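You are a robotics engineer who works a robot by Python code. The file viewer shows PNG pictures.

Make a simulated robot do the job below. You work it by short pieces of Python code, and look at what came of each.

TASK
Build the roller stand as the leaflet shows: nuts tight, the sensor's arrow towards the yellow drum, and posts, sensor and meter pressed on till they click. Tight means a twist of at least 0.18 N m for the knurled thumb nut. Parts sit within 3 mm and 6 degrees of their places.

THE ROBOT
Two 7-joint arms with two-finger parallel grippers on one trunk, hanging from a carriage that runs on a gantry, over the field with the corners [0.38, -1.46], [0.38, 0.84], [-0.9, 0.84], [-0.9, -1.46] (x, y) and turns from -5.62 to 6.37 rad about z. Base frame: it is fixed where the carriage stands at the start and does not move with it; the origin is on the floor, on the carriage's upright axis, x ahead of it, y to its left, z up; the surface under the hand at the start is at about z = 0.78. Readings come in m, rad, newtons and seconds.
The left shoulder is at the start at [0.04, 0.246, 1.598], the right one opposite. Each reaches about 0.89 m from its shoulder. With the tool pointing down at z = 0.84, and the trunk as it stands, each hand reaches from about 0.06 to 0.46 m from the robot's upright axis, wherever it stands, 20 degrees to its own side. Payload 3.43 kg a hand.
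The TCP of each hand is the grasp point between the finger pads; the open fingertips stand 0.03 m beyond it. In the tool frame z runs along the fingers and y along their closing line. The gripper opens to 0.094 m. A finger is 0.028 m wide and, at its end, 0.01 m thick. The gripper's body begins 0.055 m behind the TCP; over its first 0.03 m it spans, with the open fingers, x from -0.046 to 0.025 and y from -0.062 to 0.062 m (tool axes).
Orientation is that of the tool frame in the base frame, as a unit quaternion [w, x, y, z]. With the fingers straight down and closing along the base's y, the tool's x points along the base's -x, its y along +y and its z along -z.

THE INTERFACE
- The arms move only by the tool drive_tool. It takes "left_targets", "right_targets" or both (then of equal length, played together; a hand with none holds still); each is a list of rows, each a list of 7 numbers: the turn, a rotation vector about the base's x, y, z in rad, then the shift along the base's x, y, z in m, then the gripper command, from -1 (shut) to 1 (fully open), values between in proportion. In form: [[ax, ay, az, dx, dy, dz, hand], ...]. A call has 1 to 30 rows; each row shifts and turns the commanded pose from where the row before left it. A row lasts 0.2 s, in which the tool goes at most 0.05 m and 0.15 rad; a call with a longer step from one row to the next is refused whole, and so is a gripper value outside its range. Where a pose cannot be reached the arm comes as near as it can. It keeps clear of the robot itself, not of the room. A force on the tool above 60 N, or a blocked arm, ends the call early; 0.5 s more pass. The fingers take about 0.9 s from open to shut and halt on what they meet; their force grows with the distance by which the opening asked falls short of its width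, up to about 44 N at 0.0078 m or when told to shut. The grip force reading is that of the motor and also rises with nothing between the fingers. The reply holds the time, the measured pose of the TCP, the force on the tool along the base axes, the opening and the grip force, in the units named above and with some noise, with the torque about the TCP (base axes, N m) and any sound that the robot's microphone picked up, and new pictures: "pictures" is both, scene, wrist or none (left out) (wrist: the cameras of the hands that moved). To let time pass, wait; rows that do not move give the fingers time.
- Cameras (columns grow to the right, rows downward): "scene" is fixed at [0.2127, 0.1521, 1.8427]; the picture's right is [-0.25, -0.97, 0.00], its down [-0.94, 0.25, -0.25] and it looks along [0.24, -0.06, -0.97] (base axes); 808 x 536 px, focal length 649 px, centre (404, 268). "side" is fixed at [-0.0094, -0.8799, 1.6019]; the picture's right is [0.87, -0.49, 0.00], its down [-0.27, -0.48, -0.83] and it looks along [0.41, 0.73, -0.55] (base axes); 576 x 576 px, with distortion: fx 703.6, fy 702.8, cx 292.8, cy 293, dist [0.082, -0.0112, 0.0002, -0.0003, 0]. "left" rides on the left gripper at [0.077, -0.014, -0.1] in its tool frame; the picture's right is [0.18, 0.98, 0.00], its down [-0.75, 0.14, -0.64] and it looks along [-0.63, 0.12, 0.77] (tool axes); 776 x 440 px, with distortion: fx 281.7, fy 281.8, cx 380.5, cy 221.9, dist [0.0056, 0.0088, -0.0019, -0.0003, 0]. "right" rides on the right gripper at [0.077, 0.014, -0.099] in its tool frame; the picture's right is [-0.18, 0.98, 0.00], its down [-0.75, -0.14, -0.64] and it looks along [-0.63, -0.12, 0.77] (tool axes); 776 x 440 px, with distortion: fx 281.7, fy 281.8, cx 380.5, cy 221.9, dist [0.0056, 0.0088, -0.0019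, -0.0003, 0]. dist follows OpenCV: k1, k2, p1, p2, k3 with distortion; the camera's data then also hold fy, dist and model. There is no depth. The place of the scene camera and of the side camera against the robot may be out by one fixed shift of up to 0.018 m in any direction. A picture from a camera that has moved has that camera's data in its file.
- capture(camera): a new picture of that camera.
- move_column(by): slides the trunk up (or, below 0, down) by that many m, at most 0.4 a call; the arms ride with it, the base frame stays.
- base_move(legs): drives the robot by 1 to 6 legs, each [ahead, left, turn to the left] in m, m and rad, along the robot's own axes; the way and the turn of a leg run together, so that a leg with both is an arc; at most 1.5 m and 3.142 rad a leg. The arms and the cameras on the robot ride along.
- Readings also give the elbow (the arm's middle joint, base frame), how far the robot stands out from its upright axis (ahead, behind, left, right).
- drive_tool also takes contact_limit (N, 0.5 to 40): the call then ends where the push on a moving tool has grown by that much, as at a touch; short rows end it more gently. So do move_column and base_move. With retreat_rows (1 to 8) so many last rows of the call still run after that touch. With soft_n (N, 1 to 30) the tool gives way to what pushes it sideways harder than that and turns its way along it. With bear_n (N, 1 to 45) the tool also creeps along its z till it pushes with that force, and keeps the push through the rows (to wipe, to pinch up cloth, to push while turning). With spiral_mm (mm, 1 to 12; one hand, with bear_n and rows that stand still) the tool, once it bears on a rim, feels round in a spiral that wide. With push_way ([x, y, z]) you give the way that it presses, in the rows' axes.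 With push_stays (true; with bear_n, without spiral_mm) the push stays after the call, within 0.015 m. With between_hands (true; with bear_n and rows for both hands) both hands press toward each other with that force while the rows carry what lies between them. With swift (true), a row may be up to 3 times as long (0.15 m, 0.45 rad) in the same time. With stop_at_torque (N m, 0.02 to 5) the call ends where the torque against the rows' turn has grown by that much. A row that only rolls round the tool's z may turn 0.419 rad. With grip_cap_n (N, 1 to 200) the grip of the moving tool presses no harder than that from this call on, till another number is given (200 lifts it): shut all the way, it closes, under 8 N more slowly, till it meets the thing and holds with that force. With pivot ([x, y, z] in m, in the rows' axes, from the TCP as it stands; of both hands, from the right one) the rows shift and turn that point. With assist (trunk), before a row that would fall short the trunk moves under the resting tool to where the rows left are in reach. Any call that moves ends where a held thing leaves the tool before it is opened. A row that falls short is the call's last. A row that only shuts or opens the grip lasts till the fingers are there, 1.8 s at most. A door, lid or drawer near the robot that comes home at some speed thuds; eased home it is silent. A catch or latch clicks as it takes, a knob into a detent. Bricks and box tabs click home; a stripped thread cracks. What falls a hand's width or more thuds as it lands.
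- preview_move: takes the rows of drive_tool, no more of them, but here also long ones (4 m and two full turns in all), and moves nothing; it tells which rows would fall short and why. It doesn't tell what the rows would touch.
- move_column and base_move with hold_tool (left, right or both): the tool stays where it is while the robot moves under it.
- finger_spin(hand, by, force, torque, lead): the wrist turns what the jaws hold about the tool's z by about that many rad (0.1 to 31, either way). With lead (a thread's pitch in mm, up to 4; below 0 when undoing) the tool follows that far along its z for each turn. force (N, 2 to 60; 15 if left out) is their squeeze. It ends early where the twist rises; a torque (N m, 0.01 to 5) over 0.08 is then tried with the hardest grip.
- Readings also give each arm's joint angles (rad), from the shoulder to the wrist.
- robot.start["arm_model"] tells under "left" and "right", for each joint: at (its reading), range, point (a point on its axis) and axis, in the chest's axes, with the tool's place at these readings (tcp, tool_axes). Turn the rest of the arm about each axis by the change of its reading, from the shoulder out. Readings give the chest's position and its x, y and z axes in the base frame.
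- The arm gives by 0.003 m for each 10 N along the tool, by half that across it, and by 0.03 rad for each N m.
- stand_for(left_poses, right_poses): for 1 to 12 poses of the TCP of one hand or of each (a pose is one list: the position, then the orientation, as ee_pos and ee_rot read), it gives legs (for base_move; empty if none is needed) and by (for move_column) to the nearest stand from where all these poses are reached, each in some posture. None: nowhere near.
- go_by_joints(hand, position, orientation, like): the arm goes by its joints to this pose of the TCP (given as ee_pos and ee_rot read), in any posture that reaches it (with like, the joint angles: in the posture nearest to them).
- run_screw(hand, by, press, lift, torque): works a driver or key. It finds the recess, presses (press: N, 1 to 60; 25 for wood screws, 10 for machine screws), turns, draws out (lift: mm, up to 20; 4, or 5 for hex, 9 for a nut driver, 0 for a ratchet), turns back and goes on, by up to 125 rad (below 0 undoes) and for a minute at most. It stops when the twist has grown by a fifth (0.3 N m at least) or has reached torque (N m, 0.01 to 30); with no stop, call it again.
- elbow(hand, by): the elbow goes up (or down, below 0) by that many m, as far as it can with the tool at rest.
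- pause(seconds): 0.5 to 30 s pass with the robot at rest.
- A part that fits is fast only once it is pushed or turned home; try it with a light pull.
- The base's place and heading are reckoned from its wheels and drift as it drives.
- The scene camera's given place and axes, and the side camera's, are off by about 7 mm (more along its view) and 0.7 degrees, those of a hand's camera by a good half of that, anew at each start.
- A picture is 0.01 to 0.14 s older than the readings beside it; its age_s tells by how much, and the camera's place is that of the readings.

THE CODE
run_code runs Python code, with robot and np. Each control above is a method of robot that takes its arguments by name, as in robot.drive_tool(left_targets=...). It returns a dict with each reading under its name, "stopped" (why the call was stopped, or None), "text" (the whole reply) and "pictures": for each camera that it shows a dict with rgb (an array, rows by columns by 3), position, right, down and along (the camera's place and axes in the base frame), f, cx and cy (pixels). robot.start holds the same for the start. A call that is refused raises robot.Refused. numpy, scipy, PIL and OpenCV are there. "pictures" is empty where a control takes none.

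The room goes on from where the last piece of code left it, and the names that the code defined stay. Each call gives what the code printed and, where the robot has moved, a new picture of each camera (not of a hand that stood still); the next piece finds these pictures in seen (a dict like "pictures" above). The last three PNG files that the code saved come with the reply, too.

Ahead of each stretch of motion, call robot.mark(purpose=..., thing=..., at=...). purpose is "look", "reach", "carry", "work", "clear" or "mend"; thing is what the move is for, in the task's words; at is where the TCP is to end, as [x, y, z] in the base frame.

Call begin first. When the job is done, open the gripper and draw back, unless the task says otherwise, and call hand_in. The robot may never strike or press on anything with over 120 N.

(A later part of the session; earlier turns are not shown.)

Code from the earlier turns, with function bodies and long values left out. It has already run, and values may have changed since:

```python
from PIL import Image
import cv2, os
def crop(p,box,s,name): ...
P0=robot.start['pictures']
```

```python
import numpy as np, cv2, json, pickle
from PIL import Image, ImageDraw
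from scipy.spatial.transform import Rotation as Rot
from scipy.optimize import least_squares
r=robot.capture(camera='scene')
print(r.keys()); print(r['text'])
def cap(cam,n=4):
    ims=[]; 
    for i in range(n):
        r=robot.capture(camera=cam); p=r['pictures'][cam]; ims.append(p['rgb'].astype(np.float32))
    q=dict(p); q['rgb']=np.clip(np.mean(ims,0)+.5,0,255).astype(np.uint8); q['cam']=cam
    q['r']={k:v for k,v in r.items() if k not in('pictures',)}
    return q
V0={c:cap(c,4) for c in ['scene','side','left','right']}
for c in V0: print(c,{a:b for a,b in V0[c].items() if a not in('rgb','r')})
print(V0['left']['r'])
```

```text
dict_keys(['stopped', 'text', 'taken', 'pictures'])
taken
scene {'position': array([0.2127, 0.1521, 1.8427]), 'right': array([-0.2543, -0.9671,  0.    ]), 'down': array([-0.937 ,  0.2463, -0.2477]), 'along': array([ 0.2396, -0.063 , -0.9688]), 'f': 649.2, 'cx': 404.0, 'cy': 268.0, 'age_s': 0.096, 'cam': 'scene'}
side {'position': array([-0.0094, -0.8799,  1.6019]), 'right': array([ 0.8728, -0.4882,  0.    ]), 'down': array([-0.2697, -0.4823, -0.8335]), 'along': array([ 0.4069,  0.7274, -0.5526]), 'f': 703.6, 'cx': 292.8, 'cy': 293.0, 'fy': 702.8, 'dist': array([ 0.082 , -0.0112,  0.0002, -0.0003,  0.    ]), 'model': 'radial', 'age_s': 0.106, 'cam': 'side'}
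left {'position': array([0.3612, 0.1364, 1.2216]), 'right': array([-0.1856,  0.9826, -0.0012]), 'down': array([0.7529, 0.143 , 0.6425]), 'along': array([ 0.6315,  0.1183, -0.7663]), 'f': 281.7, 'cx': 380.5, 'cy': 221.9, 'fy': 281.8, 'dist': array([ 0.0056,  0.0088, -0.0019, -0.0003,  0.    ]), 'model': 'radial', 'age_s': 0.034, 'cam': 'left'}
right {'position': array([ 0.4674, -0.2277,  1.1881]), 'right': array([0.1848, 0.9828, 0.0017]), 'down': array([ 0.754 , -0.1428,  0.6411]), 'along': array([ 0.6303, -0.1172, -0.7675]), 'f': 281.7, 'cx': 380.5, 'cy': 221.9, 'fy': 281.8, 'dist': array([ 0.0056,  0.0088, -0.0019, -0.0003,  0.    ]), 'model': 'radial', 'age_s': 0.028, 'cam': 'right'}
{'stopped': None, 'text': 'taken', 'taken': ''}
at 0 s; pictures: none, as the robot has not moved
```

```python
print([np.abs(V0[c]['rgb'].astype(int)-P0[c]['rgb']).mean() for c in V0])
def camR(p):
    R=np.array([p['right'],p['down'],p['along']],float)
    U,_,Vt=np.linalg.svd(R); return U@Vt
def proj(p,X):
    X=np.atleast_2d(np.array(X,float)); Y=(X-p['position'])@camR(p).T
    x=Y[:,0]/Y[:,2]; y=Y[:,1]/Y[:,2]
    if 'dist' in p:
        k1,k2,p1,p2,k3=p['dist']; r2=x*x+y*y; s=1+k1*r2+k2*r2*r2+k3*r2**3
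        x,y=x*s+2*p1*x*y+p2*(r2+2*x*x), y*s+p1*(r2+2*y*y)+2*p2*x*y
    return np.c_[p['f']*x+p['cx'], p.get('fy',p['f'])*y+p['cy']]
def ray(p,uv):
    x=(uv[0]-p['cx'])/p['f']; y=(uv[1]-p['cy'])/p.get('fy',p['f'])
    if 'dist' in p:
        k1,k2,p1,p2,k3=p['dist']; x0,y0=x,y
        for _ in range(30):
            r2=x*x+y*y; s=1+k1*r2+k2*r2*r2+k3*r2**3
            x,y=(x0-(2*p1*x*y+p2*(r2+2*x*x)))/s,(y0-(p1*(r2+2*y*y)+2*p2*x*y))/s
    d=camR(p).T@np.array([x,y,1.]); return d/np.linalg.norm(d)
def onz(p,uv,z):
    d=ray(p,uv); return p['position']+d*(z-p['position'][2])/d[2]
def tri(obs):
    A=np.zeros((3,3)); b=np.zeros(3)
    for p,uv in obs:
        d=ray(p,uv); M=np.eye(3)-np.outer(d,d); A+=M; b+=M@p['position']
    X=np.linalg.solve(A,b); return X,[np.round(proj(p,X)[0]-uv,1) for p,uv in obs]
def tiles(items,name,half=12,s=12,cols=5,gamma=1.0):
    # items: (pic,(u,v),label[,extra pts]) ; edge convention
    W=2*half*s; rows=(len(items)+cols-1)//cols
    out=Image.new('RGB',(W*min(cols,len(items)),W*rows))
    for i,it in enumerate(items):
        p,uv,lab=it[:3]
        M=np.array([[1/s,0,uv[0]-half+0.5/s-0.5],[0,1/s,uv[1]-half+0.5/s-0.5]])
        t=cv2.warpAffine(p['rgb'],M,(W,W),flags=cv2.INTER_CUBIC|cv2.WARP_INVERSE_MAP)
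        if gamma!=1: t=(255*(t/255.)**gamma).astype(np.uint8)
        t=Image.fromarray(t); d=ImageDraw.Draw(t); c=W/2
        for a,b in ((-14,-5),(5,14)):
            d.line([c+a,c,c+b,c],fill=(0,255,255)); d.line([c,c+a,c,c+b],fill=(0,255,255))
        if len(it)>3:
            for q in it[3]:
                x=(q[0]-uv[0])*s+c; y=(q[1]-uv[1])*s+c; d.ellipse([x-1.2,y-1.2,x+1.2,y+1.2],fill=(255,0,255))
        d.text((3,3),f"{lab} {uv[0]:.1f},{uv[1]:.1f}",fill=(255,255,0)); d.rectangle([0,0,W-1,W-1],outline=(0,0,0))
        out.paste(t,((i%cols)*W,(i//cols)*W))
    out.save(name)
def C(o,s): return lambda x,y:(o[0]+x/s,o[1]+y/s)
sb=C((380,110),6); sa=C((140,110),6); lc=C((240,10),5); da=C((180,200),8); db=C((240,320),7)
F={}
def add(n,c,uv): F.setdefault(n,{})[c]=np.array(uv,float)
for n,xy in dict(spA=(471,1022),spB=(644,382),spC=(985,485),spD=(1000,855),n1=(622,616),n2=(784,569),n3=(816,851),n4=(1136,160),scFR=(488,935),scBR=(357,479),cFR=(524,958),cBR=(378,447),hS=(271,738),hM=(395,706)).items(): add(n,'scene',sb(*xy))
for n,xy in dict(w1L=(294,812),w1R=(801,795),w2L=(299,1057),w2R=(803,930),b2L=(372,1144),b2R=(890,1044),b1L=(619,1245)).items(): add(n,'scene',sa(*xy))
for n,xy in dict(spA=(156,88),scFR=(117,181),scFL=(928,354),scBL=(810,792),cFR=(80,132),cFL=(967,325),cBL=(832,812),b1R=(984,279),b1L=(1419,477),b2R=(1103,548),b2L=(1521,656),w2R=(1102,670),w2L=(1503,740),w1R=(1040,771),w1L=(1372,907),hS=(286,491),hM=(160,467)).items(): add(n,'left',lc(*xy))
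for n,xy in dict(spA=(666,1286),scFR=(771,1281),scBR=(1294,1103),scFL=(371,804),scBL=(847,664),cFR=(758,1323),cBR=(1350,1113),cFL=(328,800),cBL=(868,645),b1R=(279,797),b1L=(155,515),b2R=(407,625),b2L=(220,381),w2R=(518,590),w2L=(302,359),w1R=(657,565),w1L=(537,319),n1=(1225,1329)).items(): add(n,'side',da(*xy))
for n,xy in dict(spB=(920,297),spC=(936,565),spD=(493,641),n2=(760,431),n3=(444,502),n4=(1411,633)).items(): add(n,'side',db(*xy))
for n,uv in dict(spB=(506,79),spC=(435,44),n1=(536,9),n2=(490,21),n4=(387,124),scBR=(583.5,57.5),cBR=(573,66.5)).items(): add(n,'right',uv)
for n,uv in dict(spB=(214,139),spC=(143,92),spD=(137,5),n1=(224,100),n2=(189,95),n3=(185,28),n4=(110,139)).items(): add(n,'left',uv)
for c in ['left','right']:
    pass
tiles([(V0['left'],F[n]['left'],n) for n in F if 'left' in F[n]],'a.png',half=10,s=12,cols=6)
tiles([(V0['right'],F[n]['right'],n) for n in F if 'right' in F[n]],'b.png',half=14,s=12,cols=4)
for n in F:
    if len(F[n])>1:
        X,e=tri([(V0[c],uv) for c,uv in F[n].items()]); print(n,X.round(4),list(F[n]),e)
```

```text
[np.float64(0.727508804984976), np.float64(0.6483983169367284), np.float64(10.475809317400813), np.float64(6.662761636988441)]
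spA [0.4271 0.0074 0.8004] ['scene', 'left', 'side'] [array([-2.7,  0.8]), array([-3.6, -1.2]), array([0.5, 0.3])]
spB [ 0.5916 -0.0905  0.8008] ['scene', 'side', 'right', 'left'] [array([-2.9,  3.2]), array([-0.9,  0.3]), array([-1.7,  5.3]), array([-3.9, -0.4])]
spC [ 0.5379 -0.1753  0.7998] ['scene', 'side', 'right', 'left'] [array([-3.2,  2.8]), array([-0.9,  0.6]), array([-0.7,  6.4]), array([-5.8, -1.8])]
spD [ 0.4361 -0.1469  0.7983] ['scene', 'side', 'left'] [array([-3.6,  1. ]), array([1.2, 0.7]), array([-5.9, -2.7])]
n1 [ 0.5263 -0.0653  0.8009] ['scene', 'side', 'right', 'left'] [array([-2.5,  2.5]), array([-1.1,  0. ]), array([-1.9,  7. ]), array([-4.3, -1.5])]
n2 [ 0.5283 -0.1132  0.7999] ['scene', 'side', 'right', 'left'] [array([-2.8,  2.7]), array([-0.9,  0.1]), array([-1.2,  7.5]), array([-5.1, -2.4])]
n3 [ 0.4497 -0.0983  0.7979] ['scene', 'side', 'left'] [array([-3.1,  1.2]), array([0.6, 0.7]), array([-4.7, -0.7])]
n4 [ 0.6221 -0.248   0.7992] ['scene', 'side', 'right', 'left'] [array([-3.5,  3.3]), array([-0.8,  0.7]), array([-0.8,  5.9]), array([-4.7, -1.6])]
scFR [ 0.4488 -0.0035  0.8012] ['scene', 'left', 'side'] [array([-2.7,  1.2]), array([-3.5, -1.1]), array([0.9, 0.2])]
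scBR [ 0.5817 -0.0075  0.8078] ['scene', 'side', 'right'] [array([0.2, 2.3]), array([-0.8, -1.1]), array([-3.4,  4.5])]
cFR [ 0.4406 -0.0122  0.7985] ['scene', 'left', 'side'] [array([-2.5,  1.2]), array([-3.3, -0.9]), array([0.8, 0.2])]
cBR [ 0.5902 -0.0163  0.8068] ['scene', 'side', 'right'] [array([0.3, 2. ]), array([-1.3, -0.8]), array([-3.2,  4.9])]
hS [0.5373 0.0296 0.7475] ['scene', 'left'] [array([-0.8, -0.7]), array([-0.6, -1.1])]
hM [ 0.5353 -0.0079  0.754 ] ['scene', 'left'] [array([-0.5, -0.6]), array([-0.4, -0.9])]
w1L [0.5974 0.423  0.7999] ['scene', 'left', 'side'] [array([-0.2,  1.5]), array([-1.1,  1.3]), array([-0.1,  0.1])]
w1R [0.5669 0.2867 0.7992] ['scene', 'left', 'side'] [array([-1. ,  1.5]), array([-1.7,  0.8]), array([ 0. , -0.2])]
w2L [0.5279 0.433  0.8009] ['scene', 'left', 'side'] [array([0.1, 1.3]), array([-0.6,  1.1]), array([0.1, 0. ])]
w2R [0.5289 0.294  0.799 ] ['scene', 'left', 'side'] [array([-0.9,  1.3]), array([-1.7,  0.5]), array([ 0.1, -0.3])]
b2L [0.4962 0.4153 0.8117] ['scene', 'left', 'side'] [array([0.1, 1.1]), array([-0.4,  0.7]), array([ 0.3, -0.1])]
b2R [0.4884 0.2762 0.8103] ['scene', 'left', 'side'] [array([-1. ,  1.2]), array([-1.8,  0.3]), array([ 0.1, -0.3])]
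b1L [0.4523 0.3568 0.8121] ['scene', 'left', 'side'] [array([-0.3,  1.1]), array([-0.7,  0.1]), array([ 0.5, -0.3])]
scFL [0.449  0.2152 0.8017] ['left', 'side'] [array([-0. ,  0.1]), array([-0.1,  0. ])]
scBL [0.5863 0.2151 0.8007] ['left', 'side'] [array([-0. ,  0.1]), array([-0.1,  0. ])]
cFL [0.4406 0.2236 0.8006] ['left', 'side'] [array([-0.1,  0.3]), array([-0.2,  0. ])]
cBL [0.5963 0.2249 0.7969] ['left', 'side'] [array([-0.4,  1.1]), array([-0.7,  0.5])]
b1R [0.4279 0.2237 0.8057] ['left', 'side'] [array([ 0. , -0.1]), array([ 0., -0.])]
at 0 s; pictures: a.png, b.png
```

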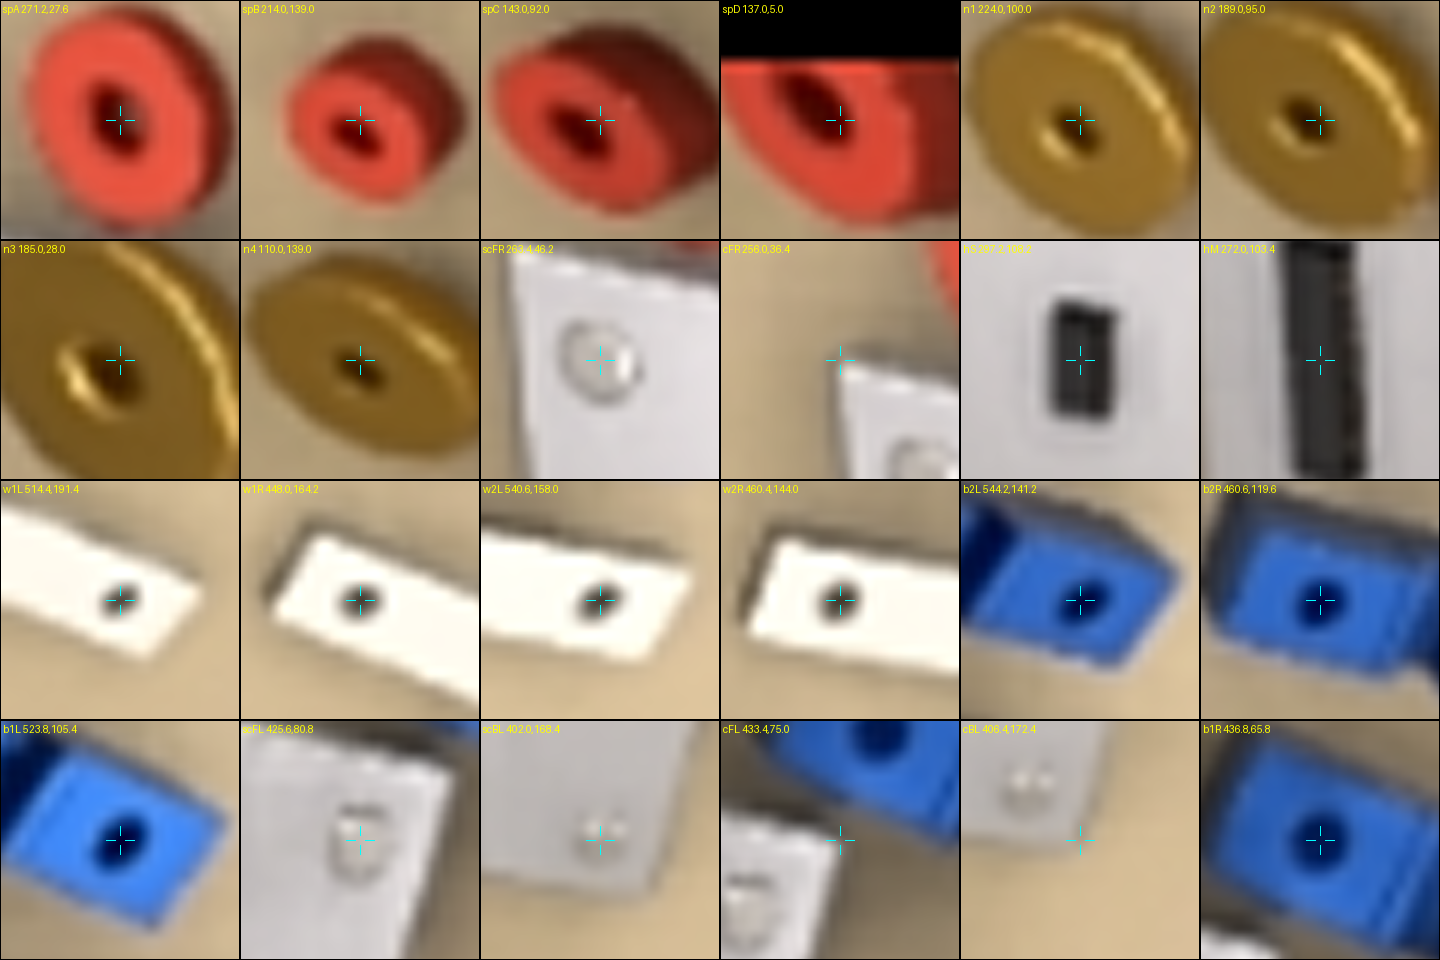

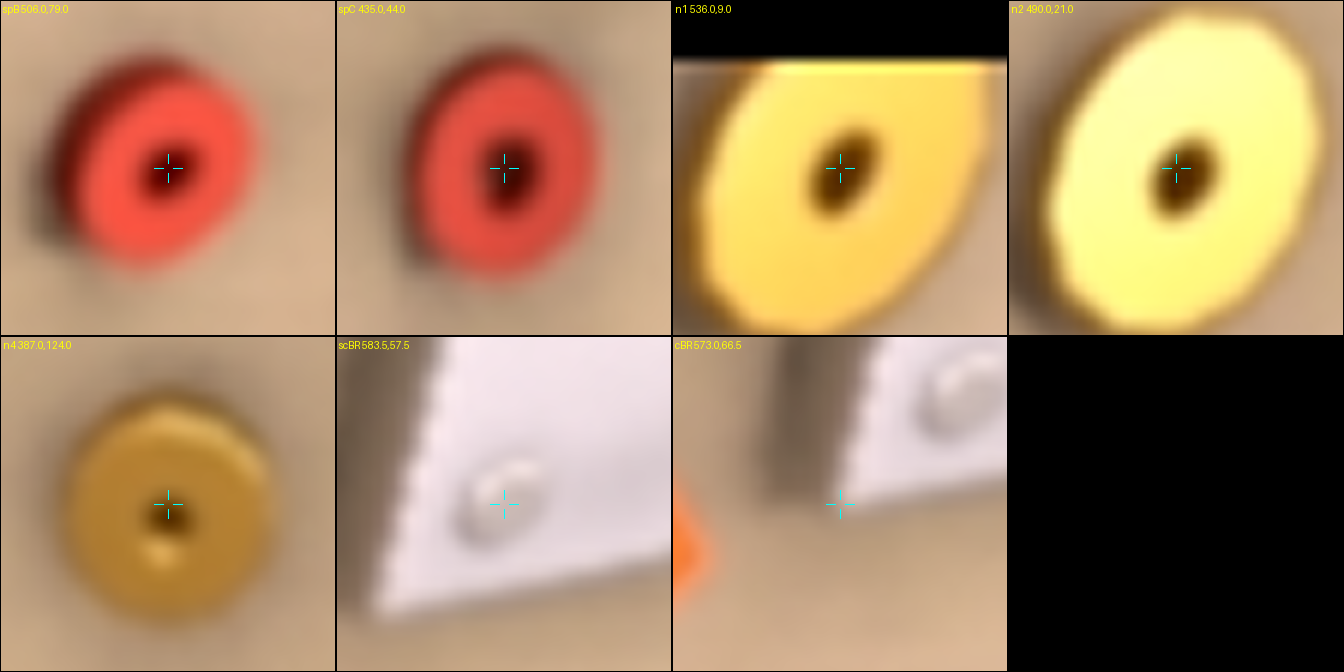

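```python
def darkc(p,uv,r=3.5,ch=None,it=4):
    g=p['rgb'].astype(float); g=g.max(2) if ch is None else g[...,ch]
    uv=np.array(uv,float); H,W=g.shape
    for _ in range(it):
        yy,xx=np.mgrid[max(0,int(uv[1]-r-2)):min(H,int(uv[1]+r+3)),max(0,int(uv[0]-r-2)):min(W,int(uv[0]+r+3))]
        d=np.hypot(xx+.5-uv[0],yy+.5-uv[1]); m=d<=r; v=g[yy,xx]
        lo=v[m].min(); hi=np.percentile(v[m],80)
        w=np.clip((hi-v)/(hi-lo)-0.25,0,0.5)*m
        uv=np.array([(w*(xx+.5)).sum(),(w*(yy+.5)).sum()])/w.sum()
    return uv
for n in F:
    for c in F[n]:
        if n[:2] in('sp','w1','w2','b1','b2'):
            F[n][c]=darkc(V0[c],F[n][c],r={'scene':3.2,'side':2.4,'left':4.2,'right':4.5}[c]+(1 if n in('spD',) and c=='left' else 0))
def sh(n,c,dx,dy): F[n][c]=F[n][c]+np.array([dx,dy])/12
sh('n1','left',-8,10); sh('n2','left',-20,3); sh('n3','left',-20,18); sh('n4','left',-2,10); sh('scFR','left',0,1); sh('cFR','left',-3,4)
sh('scFL','left',0,2); sh('cFL','left',-2,2); sh('cBL','left',3,18); sh('scBL','left',2,2)
sh('n1','right',4,6); sh('n2','right',8,11); sh('n4','right',-2,22); sh('scBR','right',-4,0); sh('cBR','right',-4,10)
del F['hS'],F['hM']
tiles([(V0['scene'],F[n]['scene'],n) for n in F if 'scene' in F[n]],'a.png',half=8,s=15,cols=6)
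tiles([(V0['side'],F[n]['side'],n) for n in F if 'side' in F[n]],'b.png',half=8,s=15,cols=6)
S=dict(FRt=dict(left=lc(264,293),side=da(705,988),scene=sb(321,905)),FRb=dict(left=lc(303,257),side=da(708,1158),scene=sb(315,950)),
FLt=dict(left=lc(836,410),side=da(437,686)),FLb=dict(left=lc(825,366),side=da(446,850)),
BRt=dict(left=lc(268,752),side=da(1165,838),scene=sb(203,484),right=(662,45)),BRb=dict(left=lc(302,686),side=da(1161,1003),scene=sb(204,545),right=(632,40)),
BLt=dict(left=lc(740,826),side=da(876,559)),BLb=dict(left=lc(736,759),side=da(877,720)),
pF=dict(left=lc(850,543),side=da(570,738)),pB=dict(left=lc(820,657),side=da(694,698)))
tiles([(V0[c],S[n][c],n+c) for n in S for c in S[n]],'c.png',half=8,s=15,cols=7)
```

```text
at 0 s; pictures: a.png, b.png, c.png
```

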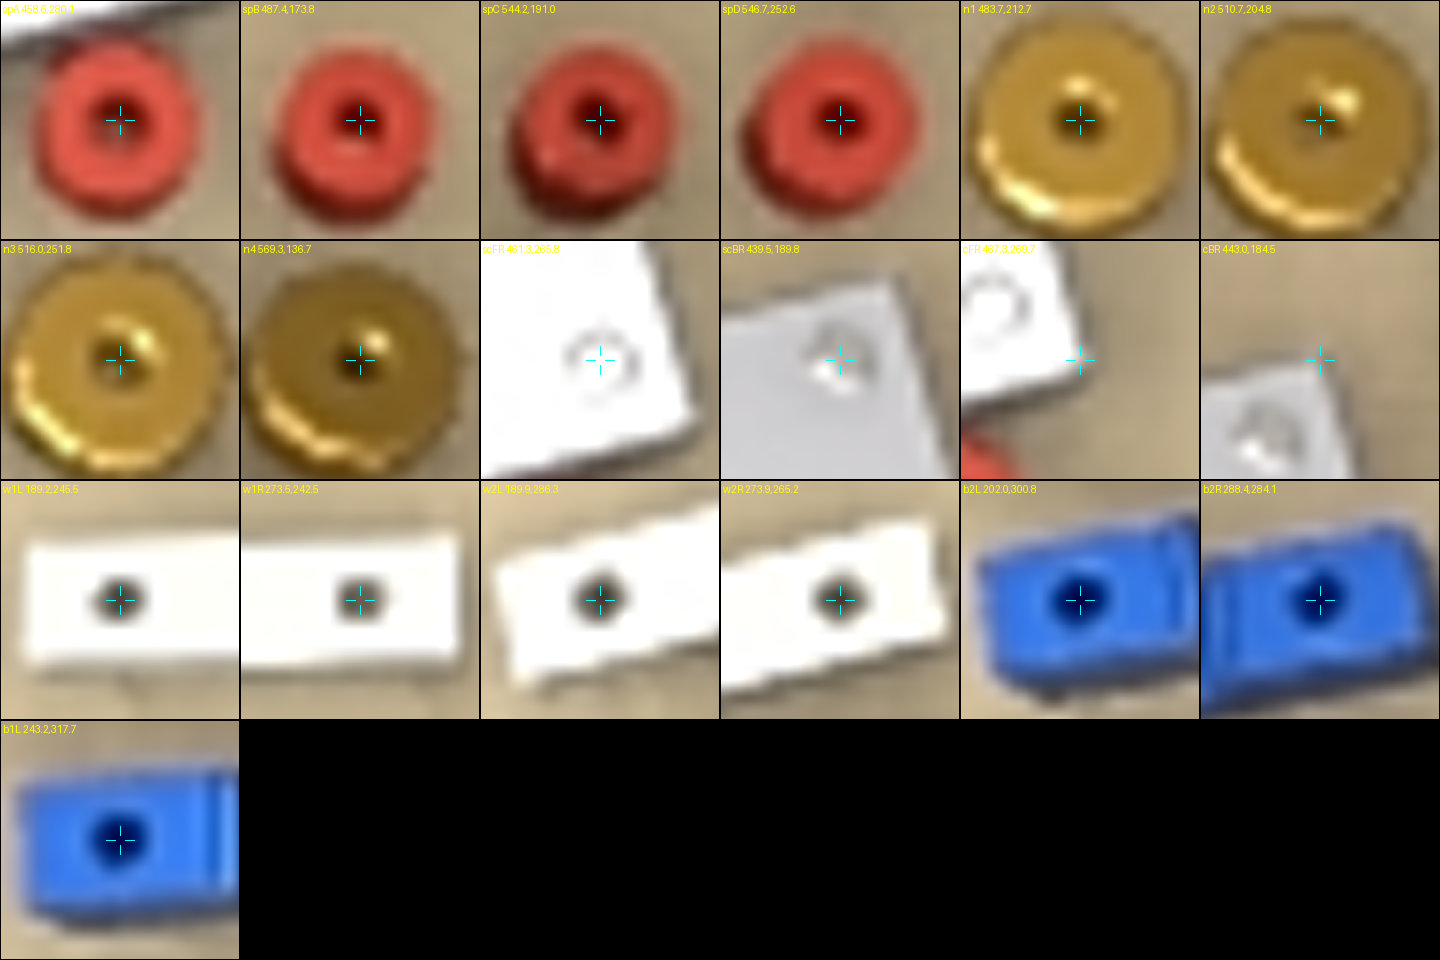

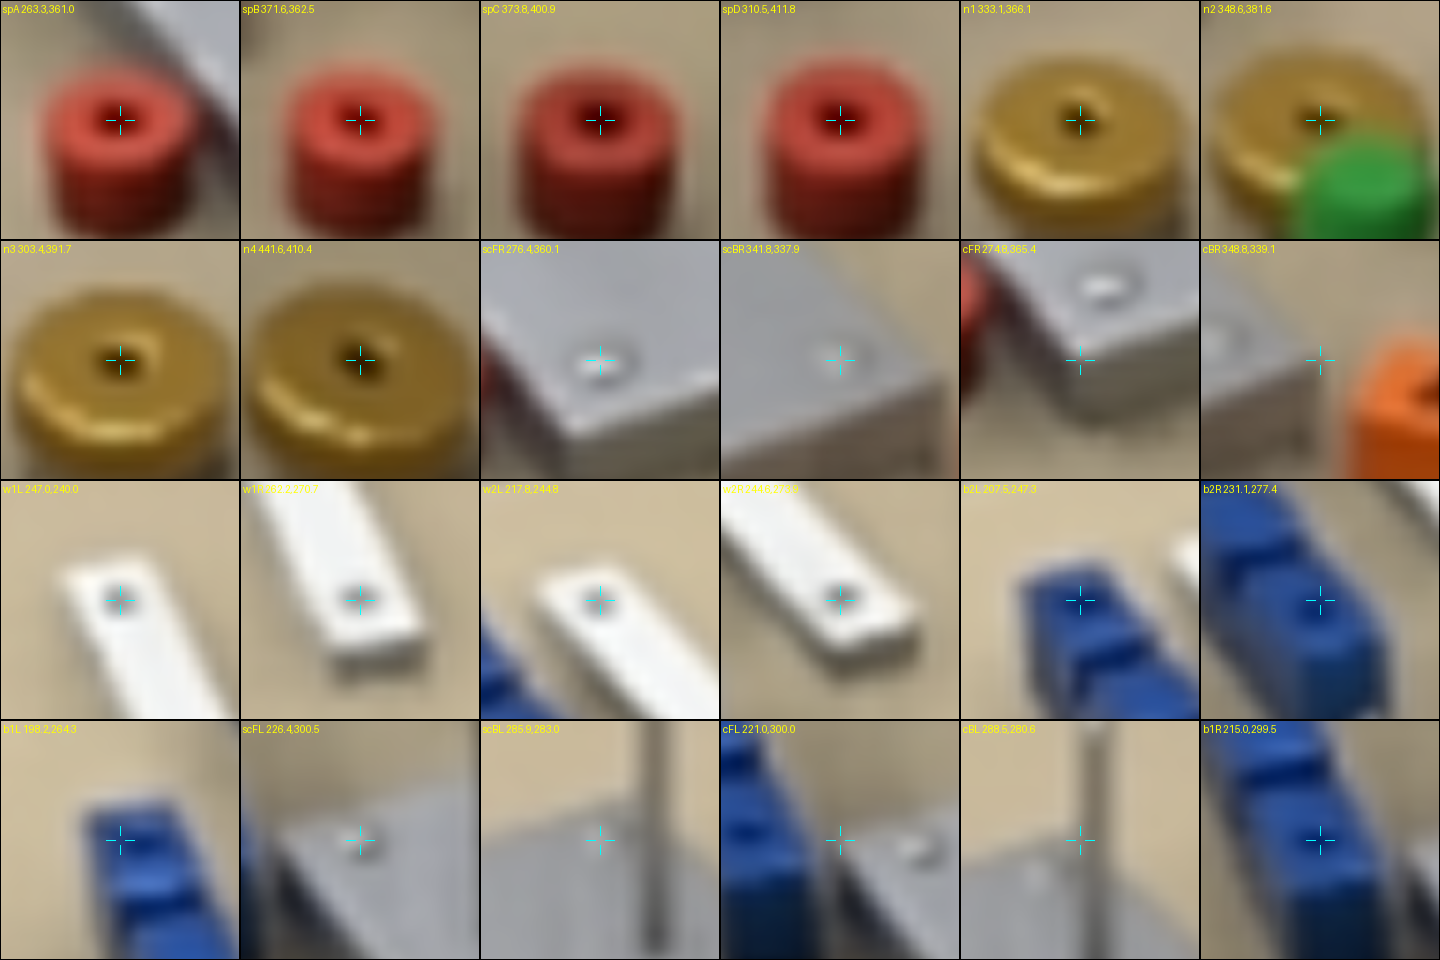

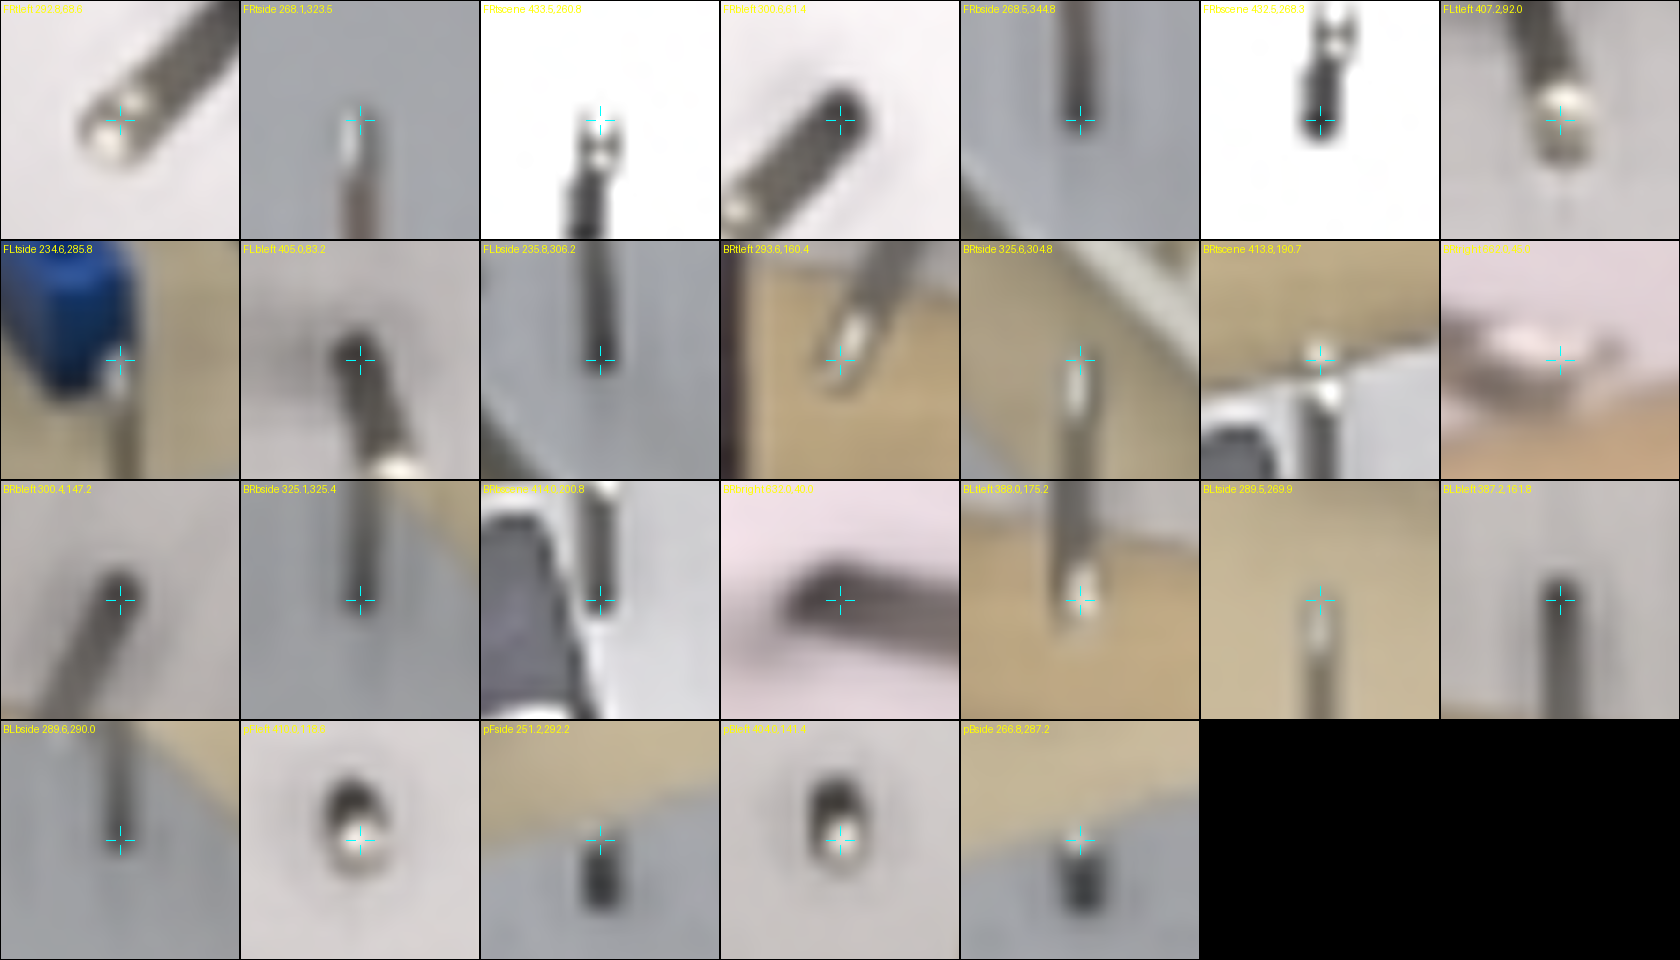

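```python
F['b1L']['side']=F['b1L']['side']+np.array([20,3])/15
F['b2R']['side']=F['b2R']['side']+np.array([-3,8])/15
for n in S:
    for c in S[n]:
        if n in('pF','pB') or (n=='BRt' and c=='right'): continue
        add(n,c,S[n][c])
F['FRt']['left']+=np.array([-8,12])/15; F['FLt']['left']+=np.array([2,25])/15; F['BRt']['left']+=np.array([-2,15])/15;F['BLt']['left']+=np.array([0,28])/15
F['BRb']['right']+=np.array([-8,-4])/15
add('pFb','left',np.array(S['pF']['left'])+np.array([-8,-35])/15); add('pFb','side',np.array(S['pF']['side'])+np.array([2,58])/15)
add('pBb','left',np.array(S['pB']['left'])+np.array([-3,-40])/15); add('pBb','side',np.array(S['pB']['side'])+np.array([4,58])/15)
add('pFt','left',np.array(S['pF']['left'])+np.array([0,12])/15); add('pFt','side',np.array(S['pF']['side'])+np.array([0,-5])/15)
add('pBt','left',np.array(S['pB']['left'])+np.array([1,12])/15); add('pBt','side',np.array(S['pB']['side'])+np.array([0,-5])/15)
OBS=[]
for n in F:
    for c,uv in F[n].items():
        sg=0.35 if n[:2] in('sp','w1','w2','b1','b2') else 0.5
        if n.endswith('t') or n=='cBL': sg=0.8
        OBS.append((V0[c],n,np.array(uv),sg))
ZG=[['spA','spB','spC','spD'],['n1','n2','n3','n4'],['scFR','scBR','scFL','scBL'],['cFR','cBR','cFL','cBL','FRb','FLb','BRb','BLb','pFb','pBb'],['w1L','w1R','w2L','w2R'],['b1L','b1R','b2L','b2R'],['FRt','FLt','BRt','BLt'],['pFt','pBt']]
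VERT=[('FRt','FRb'),('FLt','FLb'),('BRt','BRb'),('BLt','BLb'),('pFt','pFb'),('pBt','pBb')]
EXTRA=[]   # functions PT-> residual list
CE={c:np.zeros(6) for c in ['scene','side','left','right']}
PT={}
def corr(p,ce=None,pe=None):
    ce=CE[p['cam']] if ce is None else ce
    if pe is None: pe=p.get('pe')
    R=camR(p); q={k:p[k] for k in p if k in('f','fy','cx','cy','dist','rgb','cam')}
    pos=p['position']+R.T@ce[3:]; R2=Rot.from_rotvec(ce[:3]).as_matrix()@R
    if pe is not None:
        R2=Rot.from_rotvec(pe[:3]).as_matrix()@R2; pos=pos+pe[3:]
    q['position']=pos; q['right'],q['down'],q['along']=R2; return q
PE_SIG=np.array([.0015]*3+[.0005]*3)
def BA(verbose=True):
    global COV
    names=sorted({o[1] for o in OBS}); cams=list(CE)
    pics=[]
    for o in OBS:
        if not any(o[0] is q for q in pics): pics.append(o[0])
    hp=[p for p in pics if p['cam'] in('left','right')]
    for n in names:
        if n not in PT:
            ob=[(corr(o[0]),o[2]) for o in OBS if o[1]==n]
            PT[n]=tri(ob)[0] if len(ob)>1 else onz(*ob[0],0.8)
    grp=[(p,[names.index(o[1]) for o in OBS if o[0] is p],np.array([o[2] for o in OBS if o[0] is p]),np.array([o[3] for o in OBS if o[0] is p])) for p in pics]
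    x0=np.concatenate([CE[c] for c in cams]+[p.get('pe',np.zeros(6)) for p in hp]+[PT[n] for n in names])
    sig={'scene':[.009]*3+[.010,.010,.013],'side':[.009]*3+[.010,.010,.013],'left':[.005]*3+[.0025,.0025,.004],'right':[.005]*3+[.0025,.0025,.004]}
    def un(x):
        ce={c:x[6*i:6*i+6] for i,c in enumerate(cams)}; pe=x[24:24+6*len(hp)].reshape(-1,6); return ce,pe,x[24+6*len(hp):].reshape(-1,3)
    def res(x,det=False):
        ce,pe,X=un(x); out=[]; D=dict(zip(names,X)); dd=[]
        for p,ix,uv,sg in grp:
            k=[i for i,q in enumerate(hp) if q is p]
            e=proj(corr(p,ce[p['cam']],pe[k[0]] if k else None),X[ix])-uv
            out.append((e/sg[:,None]).ravel()); dd.append((p,[names[i] for i in ix],e))
        if det: return dd
        for c in cams: out.append(ce[c]/sig[c])
        out.append((pe/PE_SIG).ravel())
        for g in ZG:
            z=np.array([D[n][2] for n in g if n in D])
            if len(z): out.append((z-z.mean())/1e-4)
        for a,b in VERT:
            if a in D and b in D: out.append((D[a]-D[b])[:2]/1e-4)
        for f in EXTRA: out.append(np.atleast_1d(f(D)))
        return np.concatenate(out)
    s=least_squares(res,x0,loss='soft_l1',f_scale=2.5,x_scale=0.001)
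    ce,pe,X=un(s.x)
    for c in cams: CE[c]=ce[c].copy()
    for p,e in zip(hp,pe): p['pe']=e.copy()
    for n,v in zip(names,X): PT[n]=v.copy()
    sd=np.sqrt(np.diag(np.linalg.pinv(s.jac.T@s.jac))); sce,_,sX=un(sd); COV=dict(zip(names,sX))
    if verbose:
        for c in cams: print(c,(CE[c]*1000).round(1),(sce[c]*1000).round(1))
        for p,ns,e in res(s.x,True):
            print(p['cam'],p.get('tag',''),'rms %.2f'%np.sqrt((e**2).mean()),(p.get('pe',np.zeros(0))*1000).round(1),[(n,v.round(1).tolist()) for n,v in zip(ns,e) if np.hypot(*v)>1.1])
def show(*ns):
    for n in (ns or sorted(PT)): print(n,PT[n].round(4),(COV[n]*1000).round(1) if n in COV else '')
np.set_printoptions(suppress=True,linewidth=160)
BA(); show()
for a,b in [('w1L','w1R'),('w2L','w2R'),('b1L','b1R'),('b2L','b2R'),('FLb','FRb'),('BLb','BRb'),('FLb','BLb'),('FRb','BRb')]: print(a,b,np.linalg.norm(PT[a]-PT[b]).round(4))
```

```text
scene [ 6.3  4.4  0.4 -1.2 -0.3 -0. ] [5.4 4.9 3.2 5.2 5.8 5.8]
side [ 4.6  0.7 -0.3 -2.  -3.  -0.6] [2.8 3.3 3.  4.7 4.7 8. ]
left [-1.6 -0.7 -4.6 -0.4 -1.1 -4.6] [3.5 3.  3.  2.2 2.1 3.2]
right [2.9 1.9 1.4 0.9 0.9 4.6] [4.6 4.2 3.6 2.2 2.1 3.4]
scene  rms 0.19 [] []
left  rms 0.17 [-0.1 -0.1 -0.4 -0.1 -0.   0. ] []
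side  rms 0.22 [] [('cBL', [-0.4, -1.1])]
right  rms 0.15 [ 0.3  0.2  0.1  0.1  0.  -0. ] []
BLb [0.5773 0.1887 0.7968] [3.4 2.9 4.8]
BLt [0.5773 0.1887 0.8459] [3.4 2.9 4.5]
BRb [0.5766 0.0461 0.7968] [3.3 2.3 4.8]
BRt [0.5766 0.0461 0.8459] [3.3 2.3 4.5]
FLb [0.4542 0.1892 0.7968] [2.9 2.8 4.8]
FLt [0.4542 0.1892 0.8459] [2.9 2.8 4.5]
FRb [0.4536 0.046  0.7968] [2.8 2.2 4.8]
FRt [0.4536 0.046  0.8459] [2.8 2.2 4.5]
b1L [0.4511 0.3653 0.8021] [3.1 4.  4.9]
b1R [0.4248 0.2251 0.8021] [2.9 3.  4.9]
b2L [0.4957 0.4249 0.8021] [3.4 4.5 4.9]
b2R [0.4871 0.2826 0.8021] [3.1 3.4 4.9]
cBL [0.594  0.2254 0.7968] [3.7 3.3 4.8]
cBR [ 0.593  -0.0113  0.7968] [3.4 2.2 4.8]
cFL [0.4374 0.2249 0.7968] [3.  3.  4.8]
cFR [ 0.4367 -0.0099  0.7968] [2.8 2.1 4.8]
n1 [ 0.5259 -0.0641  0.7962] [3.1 2.1 4.8]
n2 [ 0.5275 -0.1124  0.7962] [3.1 2.2 4.8]
n3 [ 0.4462 -0.0969  0.7962] [2.8 2.2 4.8]
n4 [ 0.6217 -0.2472  0.7962] [3.6 2.8 4.8]
pBb [0.5335 0.2066 0.7968] [3.3 3.  4.8]
pBt [0.5335 0.2066 0.8081] [3.3 3.  4.9]
pFb [0.4975 0.2066 0.7968] [3.1 2.9 4.8]
pFt [0.4975 0.2066 0.8081] [3.1 2.9 4.9]
scBL [0.5844 0.2162 0.7971] [3.6 3.1 4.8]
scBR [ 0.5842 -0.0021  0.7971] [3.4 2.2 4.8]
scFL [0.4461 0.2167 0.7971] [3.  3.  4.8]
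scFR [ 0.4454 -0.0012  0.7971] [2.8 2.1 4.8]
spA [0.4236 0.0095 0.7965] [2.8 2.1 4.8]
spB [ 0.5914 -0.0894  0.7965] [3.4 2.2 4.8]
spC [ 0.5371 -0.1745  0.7965] [3.1 2.4 4.8]
spD [ 0.4316 -0.1454  0.7965] [2.8 2.3 4.8]
w1L [0.5976 0.4321 0.79  ] [3.9 4.7 5. ]
w1R [0.5667 0.2932 0.79  ] [3.5 3.6 5. ]
w2L [0.5281 0.4432 0.79  ] [3.5 4.7 5. ]
w2R [0.5281 0.3007 0.79  ] [3.3 3.6 5. ]
w1L w1R 0.1423
w2L w2R 0.1425
b1L b1R 0.1426
b2L b2R 0.1426
FLb FRb 0.1431
BLb BRb 0.1426
FLb BLb 0.1232
FRb BRb 0.1229
at 0 s; pictures: none, as the robot has not moved
```

```python
EXTRA[:]=[lambda D:(D['cFR'][2]-0.7925)/0.002]
BA(False); show('FRb','FLb','BRb','BLb','FRt','spA','spB','spC','spD','w1L','b1L','n1')
for a,b in [('w1L','w1R'),('FLb','FRb'),('FLb','BLb')]: print(a,b,np.linalg.norm(PT[a]-PT[b]).round(4))
K={c:corr(V0[c]) for c in V0}
ds=C((290,180),5); sl=C((245,0),5)
def T(name,**o):
    X,e=tri([(K[c],np.array(uv)) for c,uv in o.items()]); print(name,X.round(4),e); return X
L1=T('leaf bottom right',scene=sl(1455,703),side=ds(680,1060))
L2=T('leaf bottom left',left=lc(803,900),side=ds(77,490))
L3=T('leaf top right',right=(461,343),side=ds(1135,297))
print('leaf TL',onz(K['scene'],sl(37,178),L3[2]))
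print('leaf TR from side', [onz(K['side'],ds(1135,297),z).round(3) for z in (0.98,1.0,1.02,1.04)])
T('post1 top',scene=sb(1003,568),side=db(782,457),left=(122,71))
T('post2 top',scene=sl(1527,262),side=ds(1120,932),right=(400,220))
T('post1 base',scene=sb(963,630),side=db(775,622))
T('post2 base',scene=sl(1500,333),side=ds(1100,1043))
T('sensor top',scene=sb(500,402),side=db(820,147))
T('meter led',scene=sb(1247,559),side=db(925,733))
for i,(a,b) in enumerate([((238,600),(722,232)),((373,567),(785,285)),((514,535),(850,342)),((652,500),(918,405))]):
    T('roller end %d'%i,scene=sa(*a),side=da(*b))
for a in [(160,180),(292,150),(430,118),(566,86)]: print(onz(K['scene'],sa(*a),0.803).round(4))
print('table corners',[onz(K['scene'],uv,0.78).round(3) for uv in [(633,257),(170,374),(130,143),(553,42)]])
crop(V0['side'],(370,180,480,330),10,'a.png')
crop(V0['right'],(130,110,660,340),3,'b.png')
crop(V0['left'],(130,110,660,340),3,'c.png')
```

```text
FRb [0.4546 0.0464 0.7932] [2.6 2.1 1.9]
FLb [0.4551 0.1903 0.7932] [2.7 2.5 1.9]
BRb [0.5781 0.0465 0.7932] [2.8 2.2 1.9]
BLb [0.5789 0.1898 0.7931] [2.9 2.6 1.9]
FRt [0.4546 0.0464 0.8426] [2.6 2.1 1.9]
spA [0.4243 0.0097 0.7929] [2.6 2.1 2. ]
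spB [ 0.5931 -0.0897  0.7929] [2.8 2.2 2. ]
spC [ 0.5384 -0.1752  0.7929] [2.7 2.2 2. ]
spD [ 0.4324 -0.146   0.7929] [2.6 2.2 2. ]
w1L [0.5993 0.4345 0.7863] [3.3 3.7 2.2]
b1L [0.452  0.3673 0.7985] [2.9 3.2 2.1]
n1 [ 0.5272 -0.0643  0.7926] [2.7 2.1 2. ]
w1L w1R 0.143
FLb FRb 0.1439
FLb BLb 0.1238
leaf bottom right [ 0.6352 -0.1928  0.7846] [array([ 0. , -0.3]), array([-0.3,  0.1])]
leaf bottom left [0.6375 0.2269 0.783 ] [array([-0.1,  0.5]), array([-0.4,  0.3])]
leaf top right [ 0.7782 -0.1965  1.0418] [array([2.6, 5.9]), array([-1.1,  3.7])]
leaf TL [0.78561804 0.22730337 1.04181787]
leaf TR from side [array([ 0.876, -0.112,  0.98 ]), array([ 0.848, -0.137,  1.   ]), array([ 0.819, -0.162,  1.02 ]), array([ 0.791, -0.186,  1.04 ])]
post1 top [ 0.5009 -0.1607  0.8321] [array([0.3, 0.6]), array([-0.4,  0.2]), array([0.4, 1.7])]
post2 top [ 0.7689 -0.252   0.8302] [array([-0. ,  0.6]), array([-0.4,  0.6]), array([0.1, 1.4])]
post1 base [ 0.5025 -0.1603  0.7791] [array([ 0. , -0.2]), array([-0.2,  0.1])]
post2 base [ 0.771  -0.2531  0.7818] [array([-0. ,  0.2]), array([ 0.2, -0.1])]
sensor top [ 0.5911 -0.0443  0.8121] [array([-0. ,  0.1]), array([ 0.1, -0. ])]
meter led [ 0.4934 -0.2342  0.8102] [array([-0. ,  0.1]), array([ 0.1, -0. ])]
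roller end 0 [0.6619 0.4359 0.798 ] [array([ 0. , -0.2]), array([-0.2,  0.1])]
roller end 1 [0.6619 0.3968 0.7989] [array([ 0. , -0.4]), array([-0.3,  0.1])]
roller end 2 [0.6609 0.3559 0.8003] [array([ 0. , -0.6]), array([-0.4,  0.2])]
roller end 3 [0.6612 0.316  0.7998] [array([ 0. , -0.4]), array([-0.3,  0.1])]
[0.7922 0.4345 0.803 ]
[0.7918 0.3957 0.803 ]
[0.7915 0.355  0.803 ]
[0.7914 0.3147 0.803 ]
table corners [array([ 0.391, -0.289,  0.78 ]), array([0.395, 0.504, 0.78 ]), array([0.816, 0.505, 0.78 ]), array([ 0.817, -0.284,  0.78 ])]
at 0 s; pictures: a.png, b.png, c.png
```

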